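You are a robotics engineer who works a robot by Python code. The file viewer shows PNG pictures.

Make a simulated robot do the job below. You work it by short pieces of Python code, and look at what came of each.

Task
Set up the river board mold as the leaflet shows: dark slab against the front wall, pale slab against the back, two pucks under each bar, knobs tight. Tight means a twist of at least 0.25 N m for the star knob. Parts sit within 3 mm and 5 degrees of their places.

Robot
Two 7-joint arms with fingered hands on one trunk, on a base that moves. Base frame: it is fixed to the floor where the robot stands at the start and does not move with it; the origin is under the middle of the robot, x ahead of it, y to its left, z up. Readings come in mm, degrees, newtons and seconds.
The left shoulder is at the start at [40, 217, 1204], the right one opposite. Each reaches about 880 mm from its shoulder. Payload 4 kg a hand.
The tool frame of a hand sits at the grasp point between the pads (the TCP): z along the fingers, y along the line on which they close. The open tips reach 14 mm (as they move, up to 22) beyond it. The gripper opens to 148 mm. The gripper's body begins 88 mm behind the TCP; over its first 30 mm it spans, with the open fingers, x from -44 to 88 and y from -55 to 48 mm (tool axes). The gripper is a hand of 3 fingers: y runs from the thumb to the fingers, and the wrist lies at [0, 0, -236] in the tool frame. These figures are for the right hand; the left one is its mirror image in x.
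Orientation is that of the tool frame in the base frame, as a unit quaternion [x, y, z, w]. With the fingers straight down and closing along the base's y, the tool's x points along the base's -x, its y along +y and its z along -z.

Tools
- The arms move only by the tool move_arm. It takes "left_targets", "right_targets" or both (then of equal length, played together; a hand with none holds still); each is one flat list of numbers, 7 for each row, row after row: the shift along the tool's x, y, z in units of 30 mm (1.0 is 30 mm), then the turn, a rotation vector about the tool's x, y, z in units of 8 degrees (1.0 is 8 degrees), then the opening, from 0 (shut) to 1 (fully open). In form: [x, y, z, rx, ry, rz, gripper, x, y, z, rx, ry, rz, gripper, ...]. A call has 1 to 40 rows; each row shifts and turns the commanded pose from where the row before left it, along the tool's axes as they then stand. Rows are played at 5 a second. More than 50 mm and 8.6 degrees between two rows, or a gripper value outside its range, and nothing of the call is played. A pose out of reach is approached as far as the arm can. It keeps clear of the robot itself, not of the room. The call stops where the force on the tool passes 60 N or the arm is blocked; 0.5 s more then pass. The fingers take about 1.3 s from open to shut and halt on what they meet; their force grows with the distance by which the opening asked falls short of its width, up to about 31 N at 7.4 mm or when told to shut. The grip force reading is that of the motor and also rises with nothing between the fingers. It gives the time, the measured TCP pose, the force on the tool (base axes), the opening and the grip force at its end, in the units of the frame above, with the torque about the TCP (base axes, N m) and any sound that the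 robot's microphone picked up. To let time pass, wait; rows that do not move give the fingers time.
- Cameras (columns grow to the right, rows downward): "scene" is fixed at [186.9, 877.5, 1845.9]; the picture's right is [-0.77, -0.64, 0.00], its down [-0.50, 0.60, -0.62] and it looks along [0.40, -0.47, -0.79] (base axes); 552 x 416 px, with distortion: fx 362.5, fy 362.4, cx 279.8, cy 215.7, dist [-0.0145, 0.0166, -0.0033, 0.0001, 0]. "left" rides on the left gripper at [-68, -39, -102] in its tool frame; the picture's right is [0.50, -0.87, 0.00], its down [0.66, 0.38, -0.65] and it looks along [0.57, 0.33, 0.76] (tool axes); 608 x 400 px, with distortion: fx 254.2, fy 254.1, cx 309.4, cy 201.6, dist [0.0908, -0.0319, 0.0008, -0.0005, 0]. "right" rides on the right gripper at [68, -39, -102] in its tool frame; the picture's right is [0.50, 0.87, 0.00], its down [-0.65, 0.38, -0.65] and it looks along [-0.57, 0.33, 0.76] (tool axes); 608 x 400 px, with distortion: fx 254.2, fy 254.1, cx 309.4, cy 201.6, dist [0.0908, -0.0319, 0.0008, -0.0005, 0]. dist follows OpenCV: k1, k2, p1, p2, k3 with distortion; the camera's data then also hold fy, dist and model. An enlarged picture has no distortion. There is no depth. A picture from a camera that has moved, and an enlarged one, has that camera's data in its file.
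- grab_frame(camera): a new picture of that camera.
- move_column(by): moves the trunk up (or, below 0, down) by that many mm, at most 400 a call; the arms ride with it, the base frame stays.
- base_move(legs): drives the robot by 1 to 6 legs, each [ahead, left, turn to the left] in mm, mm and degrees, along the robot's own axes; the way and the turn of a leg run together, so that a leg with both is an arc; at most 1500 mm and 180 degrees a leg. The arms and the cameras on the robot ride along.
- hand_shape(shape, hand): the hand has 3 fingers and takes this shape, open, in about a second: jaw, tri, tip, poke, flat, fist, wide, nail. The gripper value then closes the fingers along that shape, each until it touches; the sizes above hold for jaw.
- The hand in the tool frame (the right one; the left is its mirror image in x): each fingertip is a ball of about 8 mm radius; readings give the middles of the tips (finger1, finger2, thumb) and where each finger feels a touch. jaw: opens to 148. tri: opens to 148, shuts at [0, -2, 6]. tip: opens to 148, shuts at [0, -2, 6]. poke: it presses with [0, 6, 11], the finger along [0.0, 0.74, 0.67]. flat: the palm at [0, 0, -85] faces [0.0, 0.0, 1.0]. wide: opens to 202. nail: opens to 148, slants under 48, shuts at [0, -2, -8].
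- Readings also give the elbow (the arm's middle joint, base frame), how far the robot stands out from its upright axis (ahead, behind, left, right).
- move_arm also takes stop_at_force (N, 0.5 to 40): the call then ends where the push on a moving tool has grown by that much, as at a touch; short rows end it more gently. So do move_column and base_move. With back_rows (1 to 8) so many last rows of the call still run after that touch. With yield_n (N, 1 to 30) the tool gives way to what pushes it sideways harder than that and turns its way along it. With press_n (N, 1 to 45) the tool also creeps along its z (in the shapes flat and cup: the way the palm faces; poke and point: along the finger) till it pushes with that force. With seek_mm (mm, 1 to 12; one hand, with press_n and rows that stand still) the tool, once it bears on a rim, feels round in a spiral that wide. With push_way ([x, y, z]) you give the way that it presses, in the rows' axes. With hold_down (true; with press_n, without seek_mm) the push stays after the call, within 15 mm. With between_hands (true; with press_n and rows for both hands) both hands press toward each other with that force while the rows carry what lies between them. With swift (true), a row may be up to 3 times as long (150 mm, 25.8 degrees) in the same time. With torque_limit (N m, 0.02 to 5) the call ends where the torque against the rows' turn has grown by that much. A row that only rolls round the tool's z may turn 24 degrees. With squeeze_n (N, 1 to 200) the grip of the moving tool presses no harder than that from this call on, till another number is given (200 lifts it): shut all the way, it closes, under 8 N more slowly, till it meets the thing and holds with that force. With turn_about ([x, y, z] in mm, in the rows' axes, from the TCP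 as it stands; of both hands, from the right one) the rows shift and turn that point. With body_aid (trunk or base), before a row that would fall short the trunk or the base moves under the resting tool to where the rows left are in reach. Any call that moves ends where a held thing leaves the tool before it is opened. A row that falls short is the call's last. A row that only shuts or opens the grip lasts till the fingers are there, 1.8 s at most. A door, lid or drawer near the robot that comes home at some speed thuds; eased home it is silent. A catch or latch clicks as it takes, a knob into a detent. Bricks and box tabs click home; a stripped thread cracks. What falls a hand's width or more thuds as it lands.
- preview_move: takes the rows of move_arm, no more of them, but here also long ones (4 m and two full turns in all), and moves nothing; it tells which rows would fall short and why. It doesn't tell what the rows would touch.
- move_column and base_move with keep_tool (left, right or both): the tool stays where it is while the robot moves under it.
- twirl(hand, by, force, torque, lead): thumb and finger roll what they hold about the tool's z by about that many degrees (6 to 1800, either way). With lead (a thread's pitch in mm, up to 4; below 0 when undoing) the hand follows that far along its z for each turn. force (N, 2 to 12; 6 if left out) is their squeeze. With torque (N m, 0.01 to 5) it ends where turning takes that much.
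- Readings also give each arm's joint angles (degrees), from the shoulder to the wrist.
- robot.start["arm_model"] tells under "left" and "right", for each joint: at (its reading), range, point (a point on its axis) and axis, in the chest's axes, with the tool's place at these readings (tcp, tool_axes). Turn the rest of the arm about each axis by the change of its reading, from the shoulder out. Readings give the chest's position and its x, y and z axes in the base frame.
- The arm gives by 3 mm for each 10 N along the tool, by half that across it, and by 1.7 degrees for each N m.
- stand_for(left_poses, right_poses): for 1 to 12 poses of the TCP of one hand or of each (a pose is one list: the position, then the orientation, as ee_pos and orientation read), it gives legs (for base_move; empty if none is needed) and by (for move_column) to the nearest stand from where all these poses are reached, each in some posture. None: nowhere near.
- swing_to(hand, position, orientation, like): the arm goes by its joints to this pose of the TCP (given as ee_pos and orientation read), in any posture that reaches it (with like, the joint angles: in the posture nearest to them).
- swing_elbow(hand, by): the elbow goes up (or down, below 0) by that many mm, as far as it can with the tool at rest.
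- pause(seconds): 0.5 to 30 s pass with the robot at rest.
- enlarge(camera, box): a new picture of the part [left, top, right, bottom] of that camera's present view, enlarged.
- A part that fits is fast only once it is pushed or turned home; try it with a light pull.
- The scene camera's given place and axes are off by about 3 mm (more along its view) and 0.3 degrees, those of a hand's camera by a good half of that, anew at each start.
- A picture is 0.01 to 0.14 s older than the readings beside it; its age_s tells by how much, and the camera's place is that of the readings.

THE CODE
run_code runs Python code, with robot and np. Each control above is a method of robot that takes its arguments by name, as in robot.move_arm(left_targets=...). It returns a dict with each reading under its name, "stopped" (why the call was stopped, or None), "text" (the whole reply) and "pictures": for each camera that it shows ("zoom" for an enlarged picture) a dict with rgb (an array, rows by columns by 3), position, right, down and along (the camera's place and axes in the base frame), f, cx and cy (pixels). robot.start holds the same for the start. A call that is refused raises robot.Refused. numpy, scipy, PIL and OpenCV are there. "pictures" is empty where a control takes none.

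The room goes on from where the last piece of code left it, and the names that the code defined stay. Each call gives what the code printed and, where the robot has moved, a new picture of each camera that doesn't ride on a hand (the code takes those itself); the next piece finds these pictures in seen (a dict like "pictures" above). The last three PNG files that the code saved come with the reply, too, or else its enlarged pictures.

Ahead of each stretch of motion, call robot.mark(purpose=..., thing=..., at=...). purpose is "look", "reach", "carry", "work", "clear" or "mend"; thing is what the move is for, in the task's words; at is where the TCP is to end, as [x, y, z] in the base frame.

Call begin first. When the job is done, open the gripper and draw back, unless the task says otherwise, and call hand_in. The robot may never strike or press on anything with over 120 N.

Request:
begin()

```text
The code runs in /workdir/runs/start0.
t: 0.0
left_ee_pos: [184.9, 581.0, 1172.5]
left_orientation: [0.0, 1.0, -0.001, -0.001]
left_wrist_force: [-0.1, -0.5, 0.4]
left_moment: [0.03, 0.01, 0.0]
left_opening: 147.9
left_grip_force: 0.2
left_shape: jaw
left_fingertips: [[-70.6, 41.2, 5.4], [71.2, 40.4, 6.8], [-0.2, -81.7, 5.9]]
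left_joint angles: [112.3, 19.3, 63.3, 106.3, 19.6, 126.2, 92.3]
left_elbow: [341.8, 359.7, 1341.2]
right_ee_pos: [379.1, 55.6, 1222.7]
right_orientation: [0.0, 1.0, -0.001, -0.001]
right_wrist_force: [-1.0, 0.3, -0.1]
right_moment: [-0.01, 0.02, 0.01]
right_opening: 147.8
right_grip_force: 0.0
right_shape: jaw
right_fingertips: [[70.9, 40.3, 5.7], [-71.7, 41.5, 6.1], [-0.4, -81.6, 6.2]]
right_joint angles: [122.9, 5.2, -83.8, 90.3, -98.4, 121.0, 137.9]
right_elbow: [344.4, -221.0, 1406.7]
trunk travel left (down, up): [-375.0, 131.0]
robot x, y, heading: [-3.1, -0.9, -0.1]
stands out: [462.0, 276.0, 634.0, 282.0]
chest position: [5.5, 2.6, 1204.3]
chest axes: [[1.0, 0.0, -0.0039], [0.0, 1.0, -0.0018], [0.0039, 0.0018, 1.0]]
at 0 s; pictures: scene
```

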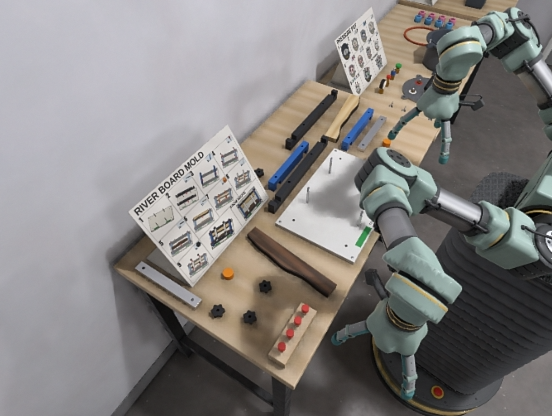

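```python
from PIL import Image
import os, json
print(robot.start.keys())
print(robot.start['arm_model'])
def save(p,name,scale=1):
    im=Image.fromarray(np.asarray(p['rgb']).astype(np.uint8))
    if scale!=1: im=im.resize((int(im.width*scale),int(im.height*scale)),Image.LANCZOS)
    im.save(name)
r=robot.enlarge(camera='scene',box=[120,115,280,295])
z=r['pictures']['zoom']; print({k:(v if k!='rgb' else v.shape) for k,v in z.items()})
save(z,'leaf.png')
r=robot.grab_frame(camera='left'); print(r['pictures'].keys()); save(r['pictures']['left'],'l.png')
r=robot.grab_frame(camera='right'); save(r['pictures']['right'],'r.png')
print({k:(v if k!='rgb' else v.shape) for k,v in r['pictures']['right'].items()})
```

```text
dict_keys(['stopped', 'text', 't', 'left_ee_pos', 'left_orientation', 'left_wrist_force', 'left_moment', 'left_opening', 'left_grip_force', 'left_shape', 'left_fingertips', 'left_joint angles', 'left_elbow', 'right_ee_pos', 'right_orientation', 'right_wrist_force', 'right_moment', 'right_opening', 'right_grip_force', 'right_shape', 'right_fingertips', 'right_joint angles', 'right_elbow', 'trunk travel left (down, up)', 'robot x, y, heading', 'stands out', 'chest position', 'chest axes', 'pictures', 'arm_model'])
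{'left': {'at': [112.33, 19.33, 63.26, 106.3, 19.64, 126.18, 92.28], 'range': [[-66.0, 170.0], [-23.0, 147.0], [-147.0, 147.0], [2.0, 144.0], [-164.0, 164.0], [-164.0, 164.0], [-172.0, 172.0]], 'point': [[35.3, 144.2, 1.2], [35.3, 214.3, 1.4], [130.7, 250.5, 41.1], [340.1, 360.3, 142.9], [301.8, 440.6, 172.8], [174.8, 575.7, 208.6], [175.2, 575.9, 153.6]], 'axis': [[0.0, -1.0, -0.0018], [-0.3835, -0.0017, 0.9235], [-0.8715, -0.3304, -0.3625], [-0.2049, -0.4262, 0.8811], [0.6723, -0.7156, -0.1897], [-0.0379, -0.8666, 0.4976], [-0.0069, -0.0026, 1.0]], 'slides': [False, False, False, False, False, False, False], 'tcp': [176.4, 576.4, -27.1], 'tool_axes': [[-1.0, 0.0, -0.0069], [0.0, 1.0, 0.0026], [0.0069, 0.0026, -1.0]]}, 'right': {'at': [122.94, 5.18, -83.77, 90.35, -98.44, 120.98, 137.86], 'range': [[-66.0, 170.0], [-23.0, 147.0], [-147.0, 147.0], [2.0, 144.0], [-164.0, 164.0], [-164.0, 164.0], [-172.0, 172.0]], 'point': [[35.3, -148.6, 0.7], [35.3, -218.8, 0.6], [126.6, -228.8, 60.2], [340.2, -222.4, 203.8], [366.2, -136.9, 232.5], [368.2, 50.2, 258.6], [368.6, 50.3, 203.6]], 'axis': [[0.0, -1.0, -0.0018], [0.5471, 0.0015, -0.8371], [0.8337, -0.0913, 0.5447], [-0.5521, -0.1097, 0.8266], [0.0107, 0.9903, 0.1385], [-0.6386, 0.5823, -0.503], [0.0069, 0.0027, -1.0]], 'slides': [False, False, False, False, False, False, False], 'tcp': [369.9, 50.8, 23.0], 'tool_axes': [[-1.0, 0.0, -0.0069], [0.0, 1.0, 0.0027], [0.0069, 0.0027, -1.0]]}}
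{'position': array([ 186.9,  877.5, 1845.9]), 'right': array([-0.7674, -0.6412,  0.    ]), 'down': array([-0.5042,  0.6034, -0.6178]), 'along': array([ 0.3961, -0.4741, -0.7864]), 'f': 837.7, 'cx': 461.1, 'cy': 232.3, 'age_s': 0.086, 'rgb': (417, 552, 3)}
dict_keys(['left'])
{'position': array([ 312.6,   17.7, 1326.4]), 'right': array([-4.994e-01,  8.663e-01, -4.000e-04]), 'down': array([0.6564, 0.3787, 0.6525]), 'along': array([ 0.5654,  0.3256, -0.7578]), 'f': 254.2, 'cx': 309.4, 'cy': 201.6, 'fy': 254.1, 'dist': array([ 0.0908, -0.0319,  0.0008, -0.0005,  0.    ]), 'model': 'radial', 'age_s': 0.085, 'rgb': (400, 608, 3)}
at 0 s; pictures: leaf.png, l.png, r.png
```

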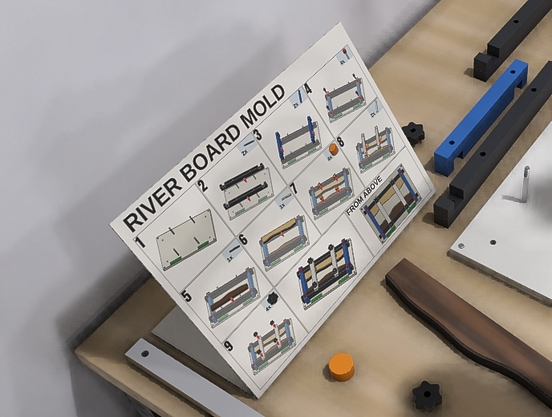

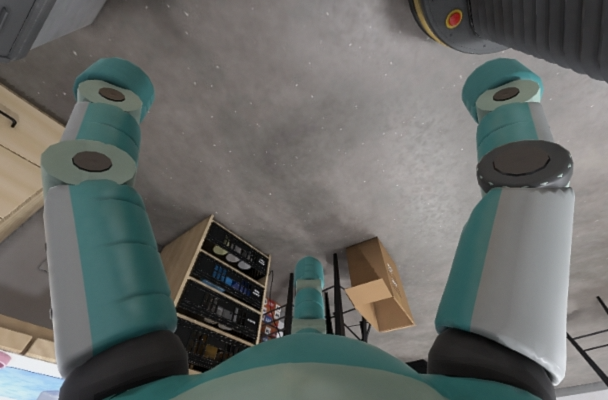

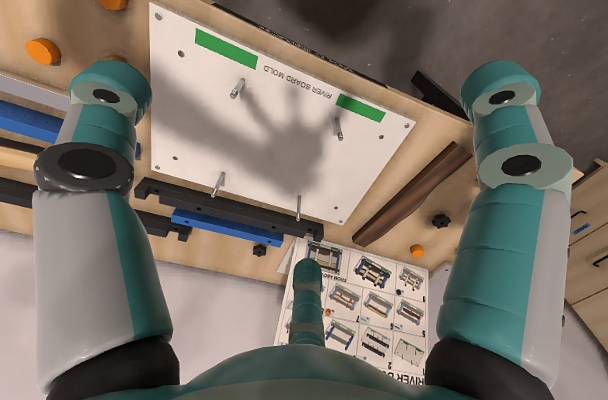

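```python
import cv2
def zoom(cam,box):
    return robot.enlarge(camera=cam,box=[float(b) for b in box])['pictures']['zoom']
z1=zoom('scene',[128,165,218,233]); z2=zoom('scene',[185,120,275,188]); z3=zoom('scene',[150,215,240,290])
save(z1,'a.png',2);save(z2,'b.png',2);save(z3,'c.png',2)
print({k:(v if k!='rgb' else v.shape) for k,v in z1.items()})
```

```text
{'position': array([ 186.9,  877.5, 1845.9]), 'right': array([-0.7674, -0.6412,  0.    ]), 'down': array([-0.5042,  0.6034, -0.6178]), 'along': array([ 0.3961, -0.4741, -0.7864]), 'f': 2213.5, 'cx': 929.0, 'cy': 309.6, 'age_s': 0.086, 'rgb': (417, 552, 3)}
at 0 s; pictures: a.png, b.png, c.png
```

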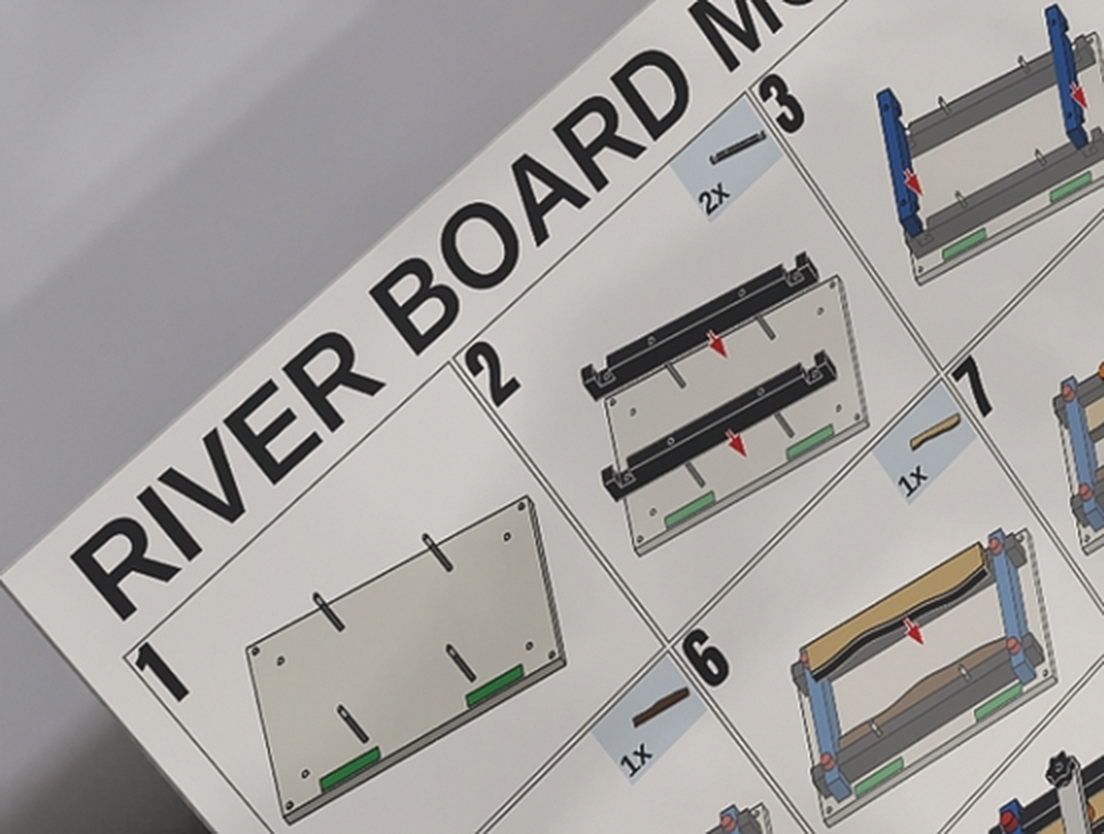

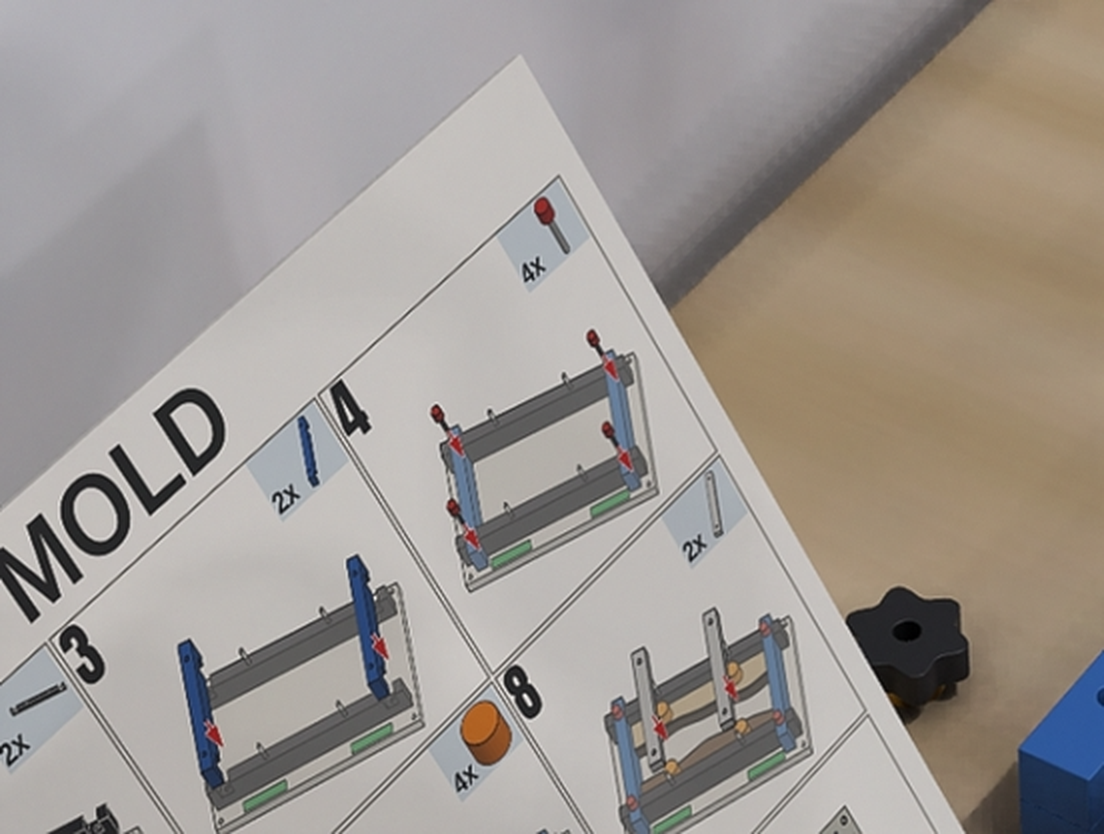

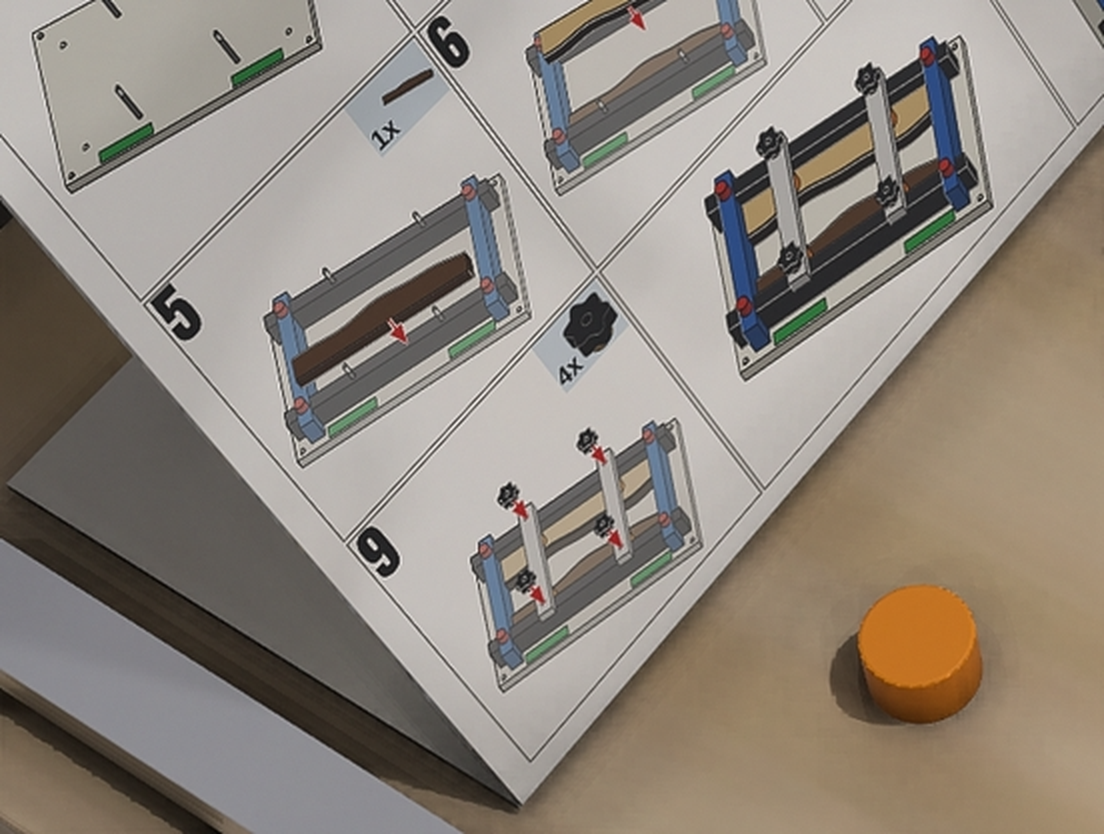

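```python
z1=zoom('scene',[200,160,280,225]); z2=zoom('scene',[195,195,270,255]); z3=zoom('scene',[240,80,400,200])
save(z1,'a.png',2);save(z2,'b.png',2);save(z3,'c.png',2)
```

```text
at 0 s; pictures: a.png, b.png, c.png
```

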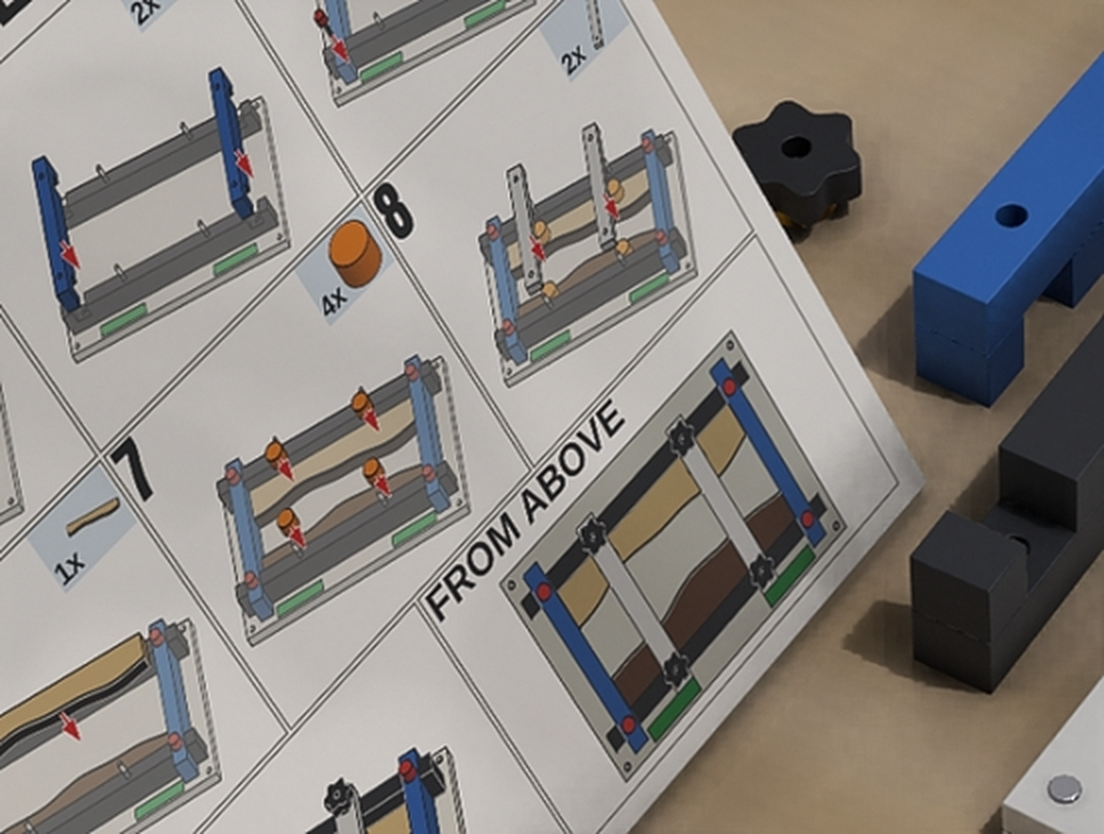

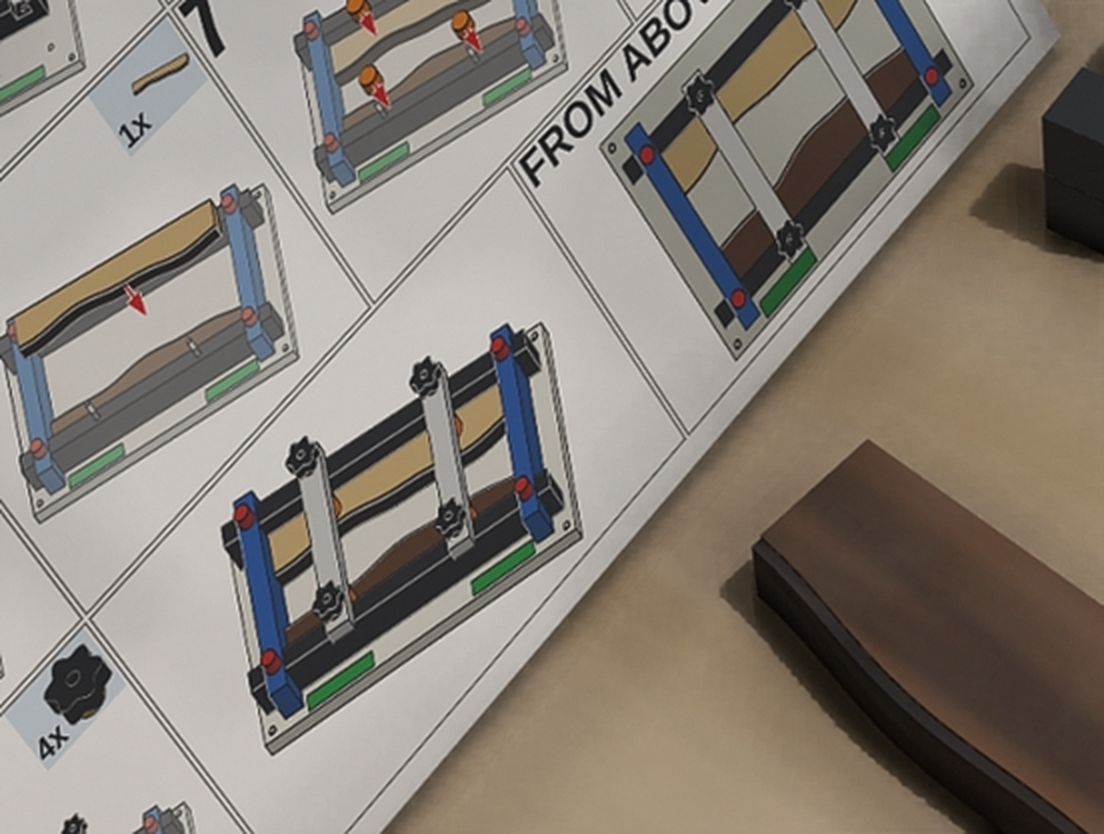

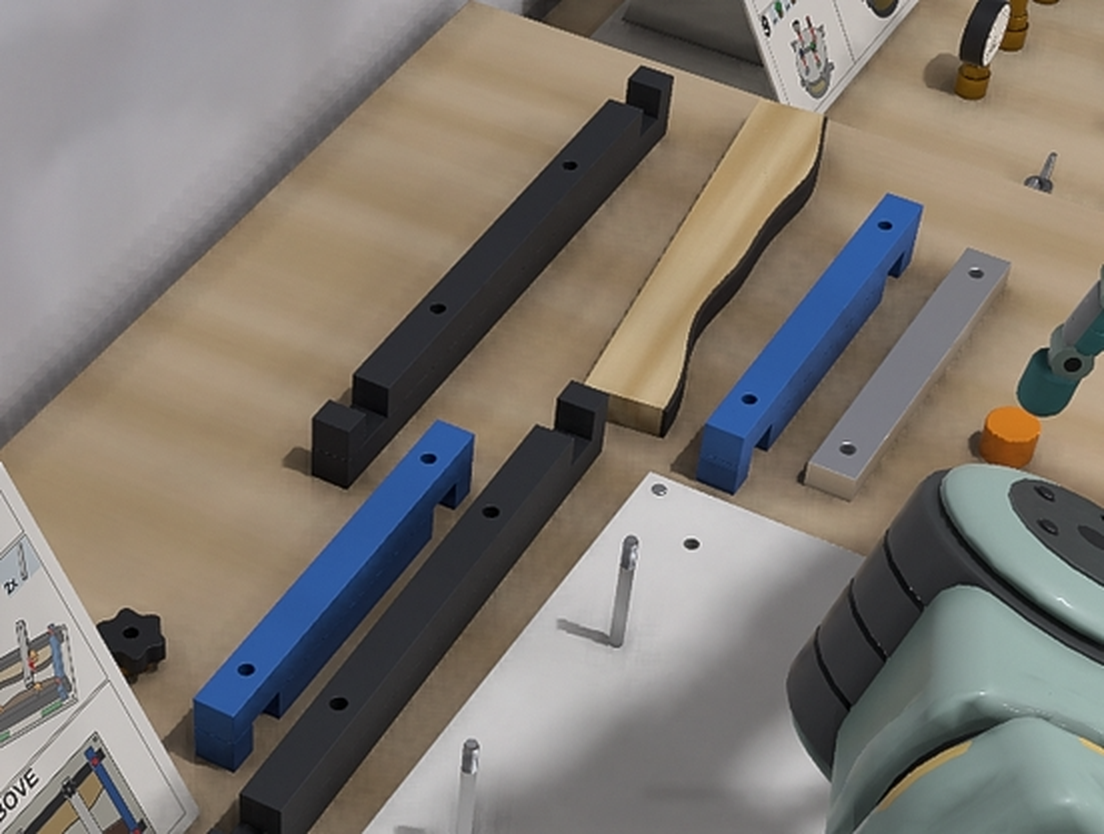

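```python
z1=zoom('scene',[120,240,330,400]); z2=zoom('scene',[250,140,410,275]); z3=zoom('scene',[340,60,470,170])
save(z1,'a.png',2);save(z2,'b.png',2);save(z3,'c.png',2)
```

```text
at 0 s; pictures: a.png, b.png, c.png
```

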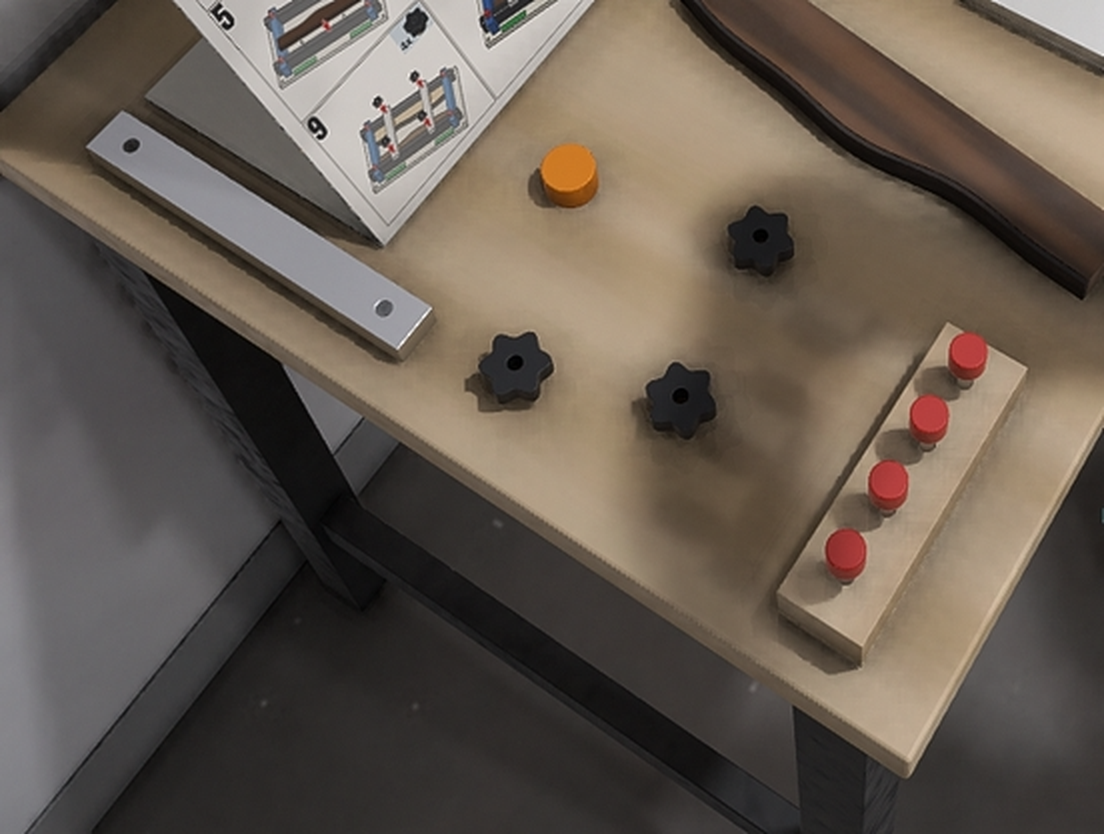

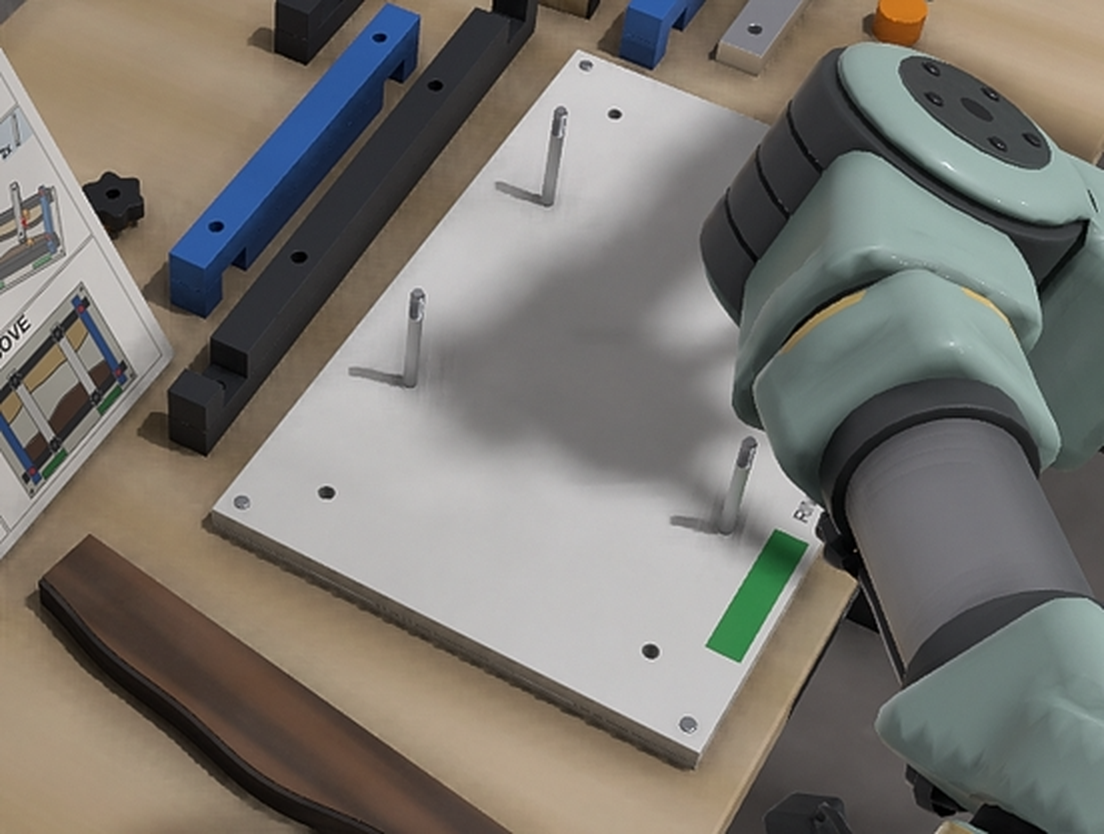

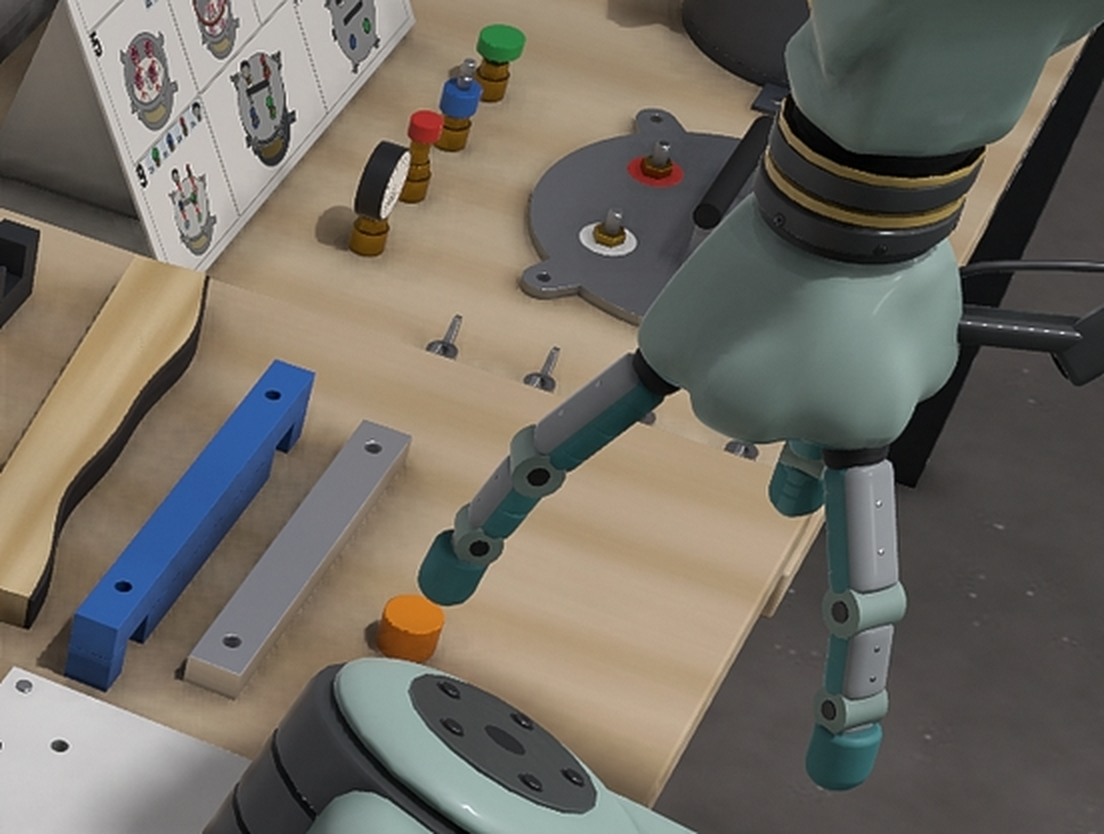

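```python
z1=zoom('right',[130,0,430,240]); z2=zoom('right',[0,0,240,200]); z3=zoom('right',[260,220,460,380])
save(z1,'a.png',2);save(z2,'b.png',2);save(z3,'c.png',2)
print({k:(v if k!='rgb' else v.shape) for k,v in z1.items()})
```

```text
{'position': array([ 312.6,   17.7, 1326.4]), 'right': array([-4.994e-01,  8.663e-01, -4.000e-04]), 'down': array([0.6564, 0.3787, 0.6525]), 'along': array([ 0.5654,  0.3256, -0.7578]), 'f': 434.9, 'cx': 350.5, 'cy': 331.3, 'age_s': 0.085, 'rgb': (397, 608, 3)}
at 0 s; pictures: a.png, b.png, c.png
```

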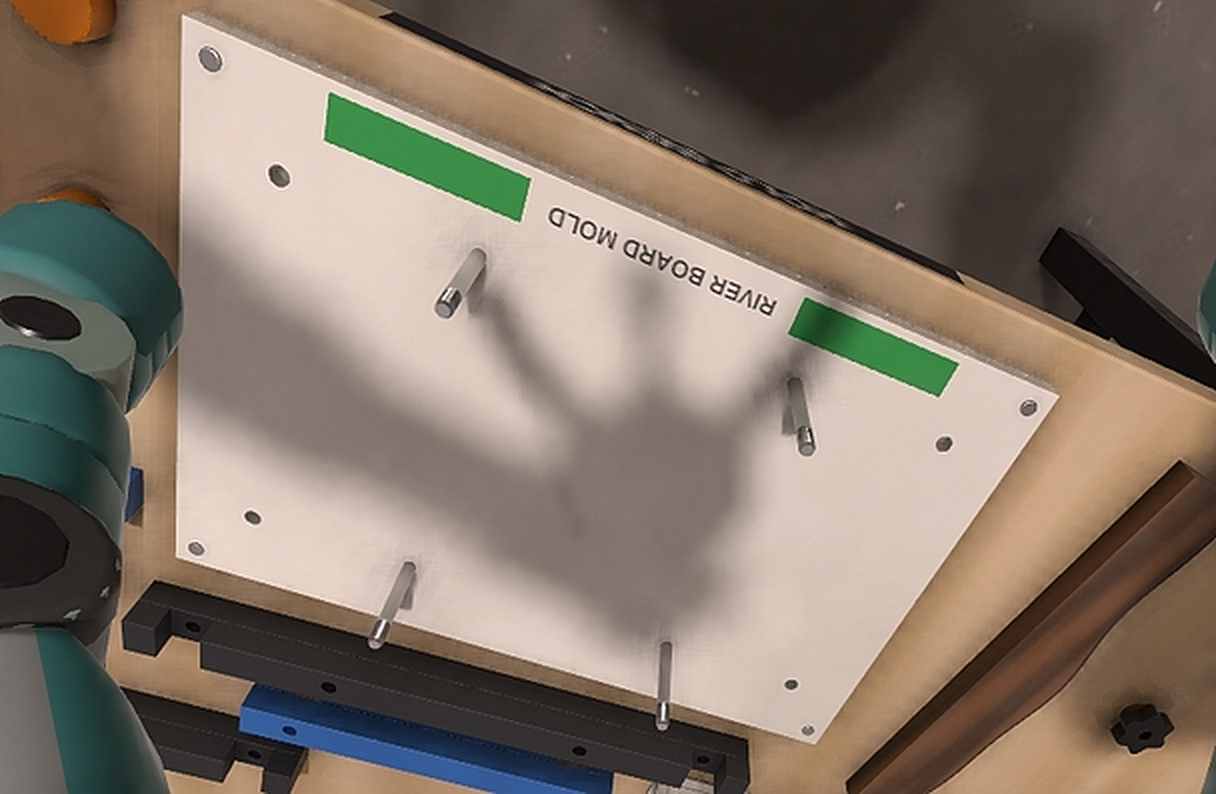

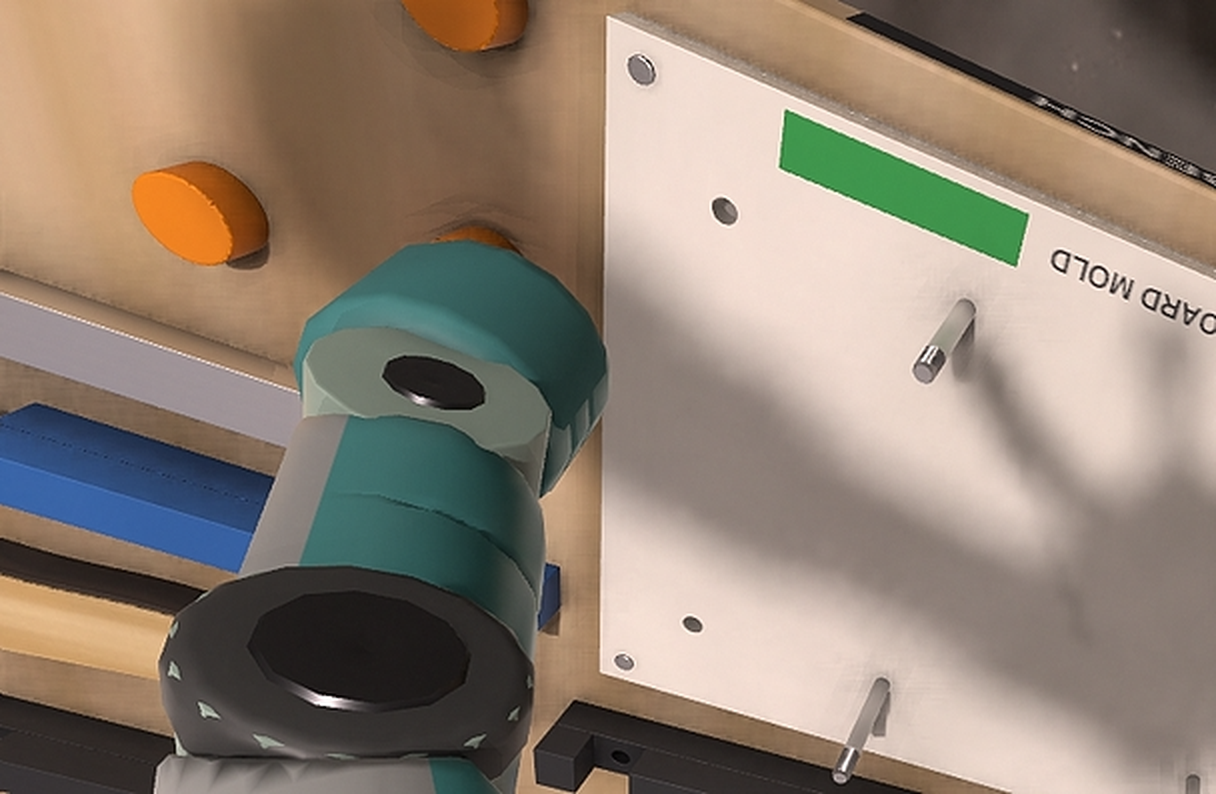

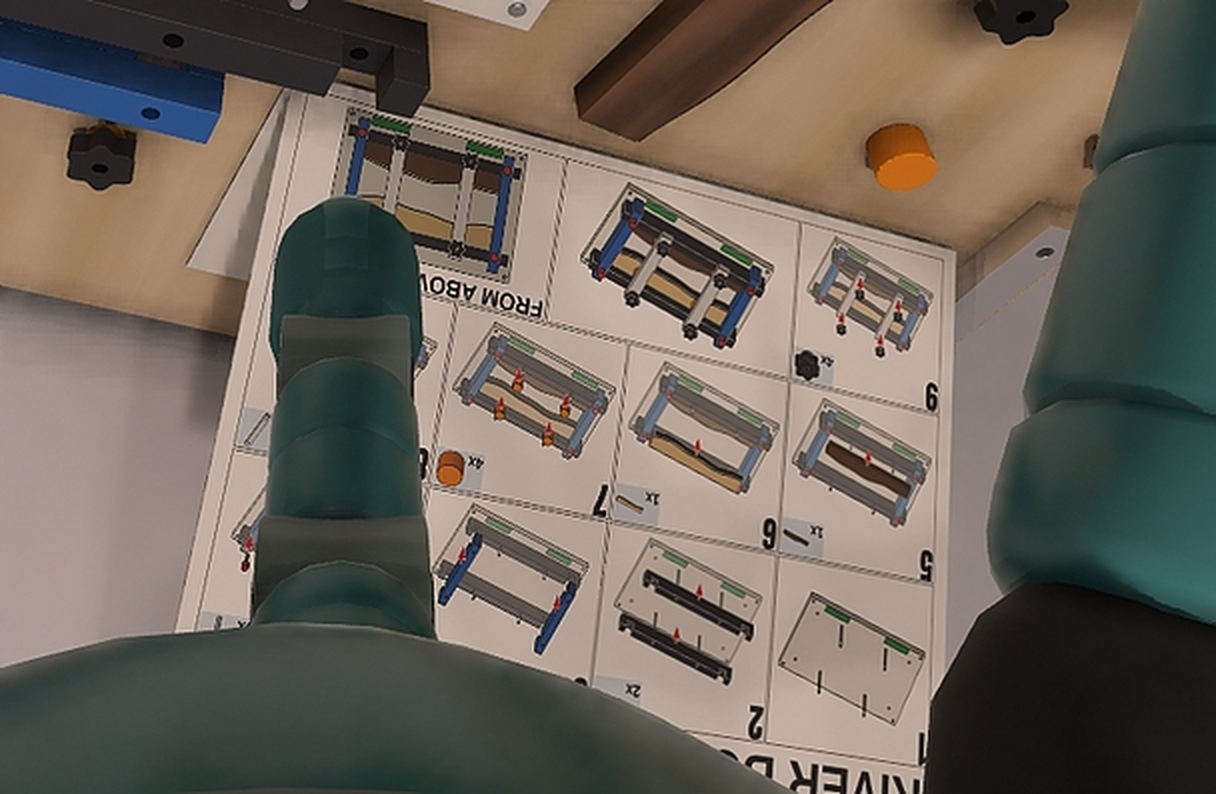

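```python
import time
from scipy.spatial.transform import Rotation as Rot
from scipy.optimize import least_squares
def ray(p,u,v):
    f=p['f']; fy=p.get('fy',f)
    if 'dist' in p and p['dist'] is not None:
        K=np.array([[f,0,p['cx']],[0,fy,p['cy']],[0,0,1.]])
        xy=cv2.undistortPointsIter(np.array([[[u,v]]],float),K,np.array(p['dist'],float),None,None,(cv2.TERM_CRITERIA_COUNT,50,0))[0,0]
    else: xy=np.array([(u-p['cx'])/f,(v-p['cy'])/fy])
    d=xy[0]*np.array(p['right'])+xy[1]*np.array(p['down'])+np.array(p['along'])
    return np.array(p['position'],float),d/np.linalg.norm(d)
def onz(p,u,v,z):
    o,d=ray(p,u,v); return o+d*(z-o[2])/d[2]
def proj(p,X):
    X=np.atleast_2d(np.array(X,float))-np.array(p['position'])
    c=np.stack([X@np.array(p['right']),X@np.array(p['down']),X@np.array(p['along'])],1)
    x=c[:,0]/c[:,2]; y=c[:,1]/c[:,2]
    if 'dist' in p and p['dist'] is not None:
        k1,k2,p1,p2,k3=p['dist']; r2=x*x+y*y; k=1+k1*r2+k2*r2**2+k3*r2**3
        x,y=x*k+2*p1*x*y+p2*(r2+2*x*x), y*k+p1*(r2+2*y*y)+2*p2*x*y
    return np.stack([x*p['f']+p['cx'],y*p.get('fy',p['f'])+p['cy']],1)
def tri(rays):
    A=np.zeros((3,3));b=np.zeros(3)
    for o,d in rays:
        M=np.eye(3)-np.outer(d,d);A+=M;b+=M@o
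    X=np.linalg.solve(A,b)
    return X,[float(np.linalg.norm((np.eye(3)-np.outer(d,d))@(X-o))) for o,d in rays]
S0=robot.grab_frame(camera='scene')['pictures']['scene']
R0=robot.grab_frame(camera='right')['pictures']['right']
print({k:(v if k!='rgb' else v.shape) for k,v in S0.items()})
zs=zoom('scene',[250,140,410,275]); zr=zoom('right',[130,0,430,240])
print({k:(v if k!='rgb' else v.shape) for k,v in zs.items()})
h=lambda a:(np.array(a)+0.5)/2-0.5
pairs={'holeBL':((326,492),(791,685)),'holeFL':((650,651),(943,443)),'holeBR':((614,114),(252,517)),
'scrBL':((241,502),(808,730)),'scrFL':((688,724),(1028,407)),'scrBR':((586,65),(196,548)),
'topBL':((417,293),(662,725)),'topBR':((561,111),(375,643)),'topFL':((749,442),(807,450))}
for k,(a,b) in pairs.items():
    X,e=tri([ray(zs,*h(a)),ray(zr,*h(b))]); print(k,X.round(1),np.round(e,1))
```

```text
{'position': array([ 186.9,  877.5, 1845.9]), 'right': array([-0.7674, -0.6412,  0.    ]), 'down': array([-0.5042,  0.6034, -0.6178]), 'along': array([ 0.3961, -0.4741, -0.7864]), 'f': 362.5, 'cx': 279.8, 'cy': 215.7, 'fy': 362.4, 'dist': array([-0.0145,  0.0166, -0.0033,  0.0001,  0.    ]), 'model': 'radial', 'age_s': 0.086, 'rgb': (416, 552, 3)}
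{'position': array([ 186.9,  877.5, 1845.9]), 'right': array([-0.7674, -0.6412,  0.    ]), 'down': array([-0.5042,  0.6034, -0.6178]), 'along': array([ 0.3961, -0.4741, -0.7864]), 'f': 1118.1, 'cx': 120.7, 'cy': 233.1, 'age_s': 0.086, 'rgb': (417, 552, 3)}
holeBL [631.9 275.3 875.8] [2.7 2.7]
holeFL [438.3 248.3 873.4] [2.2 2.2]
holeBR [680.2 -77.7 875.1] [2.9 2.9]
scrBL [662.7 310.6 876. ] [2.4 2.4]
scrFL [398.5 274.  874.5] [1.9 1.9]
scrBR [ 718.4 -102.3  877.1] [2.7 2.7]
topBL [644.6 183.1 950.6] [2.6 2.6]
topBR [666.9  14.6 951.2] [3. 3.]
topFL [451.3 156.4 949.2] [2.5 2.5]
at 0 s; pictures: 019_zoom.png, 020_zoom.png
```

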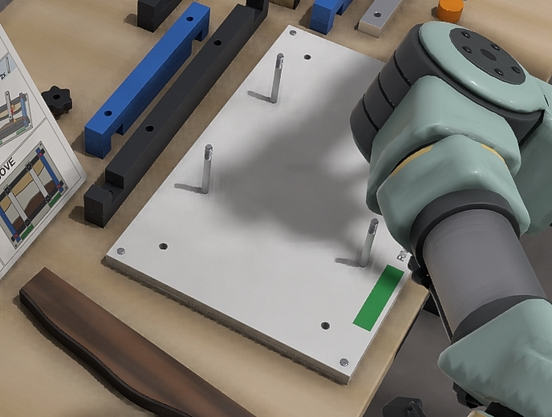

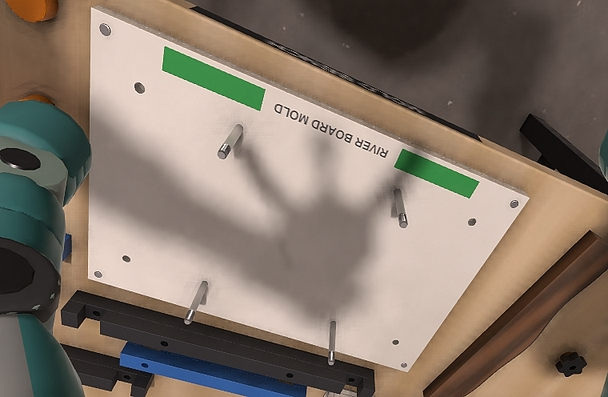

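```python
def tiles(cam,box,mag=6):
    W,H=(552,416) if cam=='scene' else (608,400)
    w,hh=W/mag,H/mag
    nx=max(1,int(np.ceil((box[2]-box[0]-w)/(w*0.88)))+1); ny=max(1,int(np.ceil((box[3]-box[1]-hh)/(hh*0.88)))+1)
    T=[]
    for y in np.linspace(box[1],max(box[1],box[3]-hh),ny):
        for x in np.linspace(box[0],max(box[0],box[2]-w),nx):
            T.append(zoom(cam,[x,y,min(x+w,W),min(y+hh,H)]))
    return T
def warp(T,O,U,V,n,m):
    # pixel (i,j) -> O+i*U+j*V
    I,J=np.meshgrid(np.arange(n),np.arange(m))
    X=(np.array(O,float)+I[...,None]*np.array(U,float)+J[...,None]*np.array(V,float)).reshape(-1,3)
    out=np.zeros((m,n,3),np.uint8); best=np.full((m,n),-1e9)
    for p in T:
        uv=proj(p,X).reshape(m,n,2).astype(np.float32)
        H,W=p['rgb'].shape[:2]
        s=np.minimum(np.minimum(uv[...,0],W-1-uv[...,0]),np.minimum(uv[...,1],H-1-uv[...,1]))
        front=((X-p['position'])@p['along']).reshape(m,n)>1
        mk=(s>0)&(s>best)&front
        if not mk.any(): continue
        im=cv2.remap(np.ascontiguousarray(p['rgb']).astype(np.uint8),uv[...,0],uv[...,1],cv2.INTER_CUBIC)
        out[mk]=im[mk]; best[mk]=s[mk]
    return out
def ortho(T,z,xr,yr,s=1.0,grid=50,name='o.png',pts=()):
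    # image up = +x, image left = +y ; s px per mm
    n=int((yr[1]-yr[0])*s); m=int((xr[1]-xr[0])*s)
    im=warp(T,[xr[1],yr[1],z],[0,-1/s,0],[-1/s,0,0],n,m)
    if grid:
        ov=im.copy()
        for x in range(int(np.ceil(xr[0]/grid))*grid,int(xr[1])+1,grid):
            j=int(round((xr[1]-x)*s)); cv2.line(ov,(0,j),(n,j),(0,255,255),1); cv2.putText(im,str(x),(2,j-2),0,0.4,(255,0,0),1); cv2.putText(ov,str(x),(2,j-2),0,0.4,(255,0,0),1)
        for y in range(int(np.ceil(yr[0]/grid))*grid,int(yr[1])+1,grid):
            i=int(round((yr[1]-y)*s)); cv2.line(ov,(i,0),(i,m),(0,255,255),1); cv2.putText(im,str(y),(i+2,12),0,0.4,(255,0,0),1); cv2.putText(ov,str(y),(i+2,12),0,0.4,(255,0,0),1)
        im=cv2.addWeighted(im,0.7,ov,0.3,0)
    for q in pts:
        cv2.drawMarker(im,(int(round((yr[1]-q[1])*s)),int(round((xr[1]-q[0])*s))),(255,0,255),cv2.MARKER_CROSS,9,1)
    if name: Image.fromarray(im).save(name)
    return im
t0=time.time()
TS0=tiles('scene',[105,60,450,400]); print(len(TS0),time.time()-t0)
im=ortho(TS0,860,(330,1030),(-480,780),1.1)
```

```text
30 23.128315687179565
at 0 s; pictures: o.png
```

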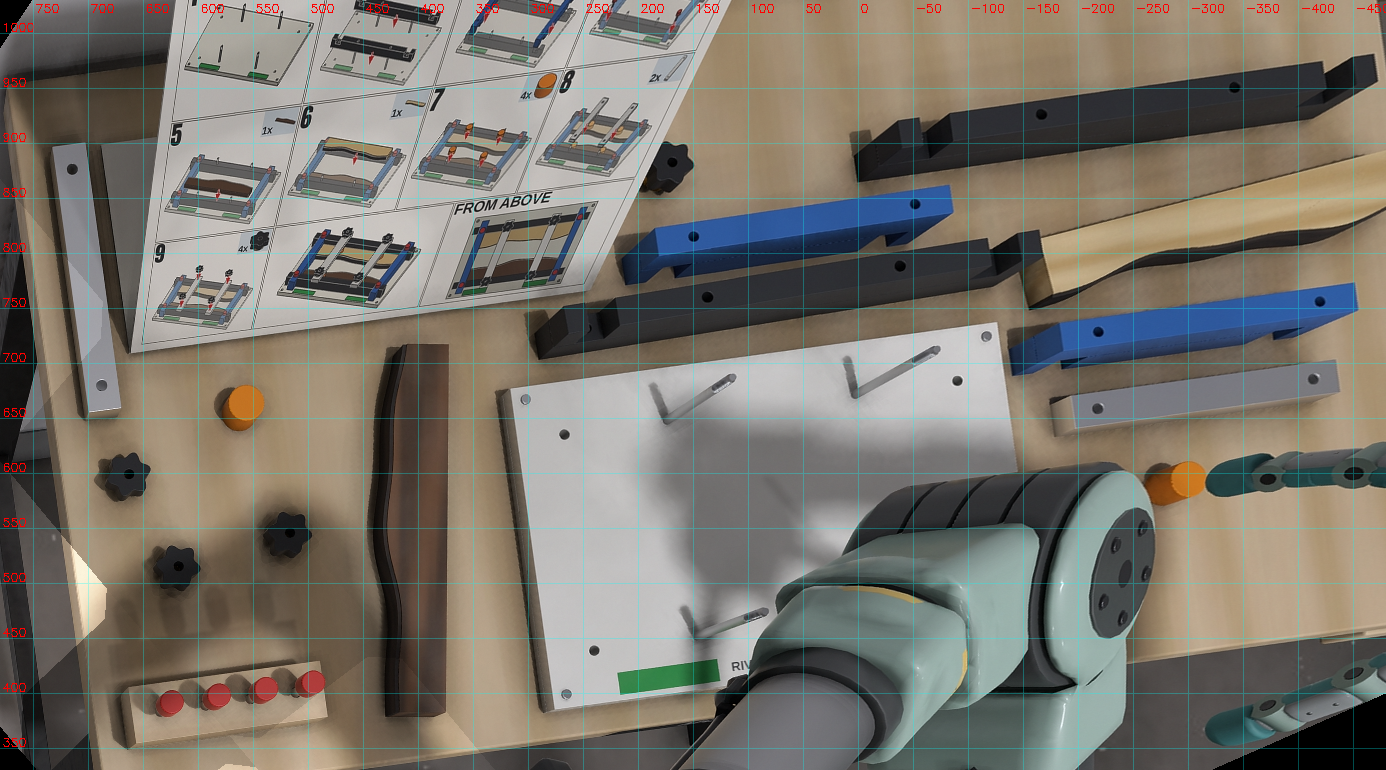

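```python
za=zoom('scene',[120,115,280,295])
BL=onz(za,260,397,860); BR=onz(za,436,192,860)
print(BL,BR)
u=(BR-BL)/np.linalg.norm(BR-BL)
def plane_pt(p,px,P0,n):
    o,d=ray(p,*px); return o+d*((P0-o)@n)/(d@n)
TL=plane_pt(za,(110,224),BL,u); TR=plane_pt(za,(341,22),BR,u)
print(TL,TR,np.linalg.norm(TL-BL),np.linalg.norm(BR-BL))
v=(BL-TL)/np.linalg.norm(BL-TL)
Wd=np.linalg.norm(BR-BL);Hd=np.linalg.norm(TL-BL)
s=3.2
im=warp(TS0,TL,u/s,v/s,int(Wd*s),int(Hd*s)); Image.fromarray(im).save('a.png')
s=8
im=warp(TS0,TL+u*Wd*0.6+v*Hd*0.38,u/s,v/s,int(Wd*s*0.4),int(Hd*s*0.62)); Image.fromarray(im).save('b.png')
im=warp(TS0,TL+u*Wd*0.24+v*Hd*0.38,u/s,v/s,int(Wd*s*0.5),int(Hd*s*0.62)); Image.fromarray(im).save('c.png')
LEAF=(TL,u,v,Wd,Hd)
```

```text
[709.45335716 658.63918978 860.        ] [764.55369821 246.99106346 860.        ]
[ 864.42487186  679.38259359 1114.42715495] [ 911.16453429  266.61536527 1123.23022221] 298.6295972334249 415.3194282571049
at 0 s; pictures: a.png, b.png, c.png
```

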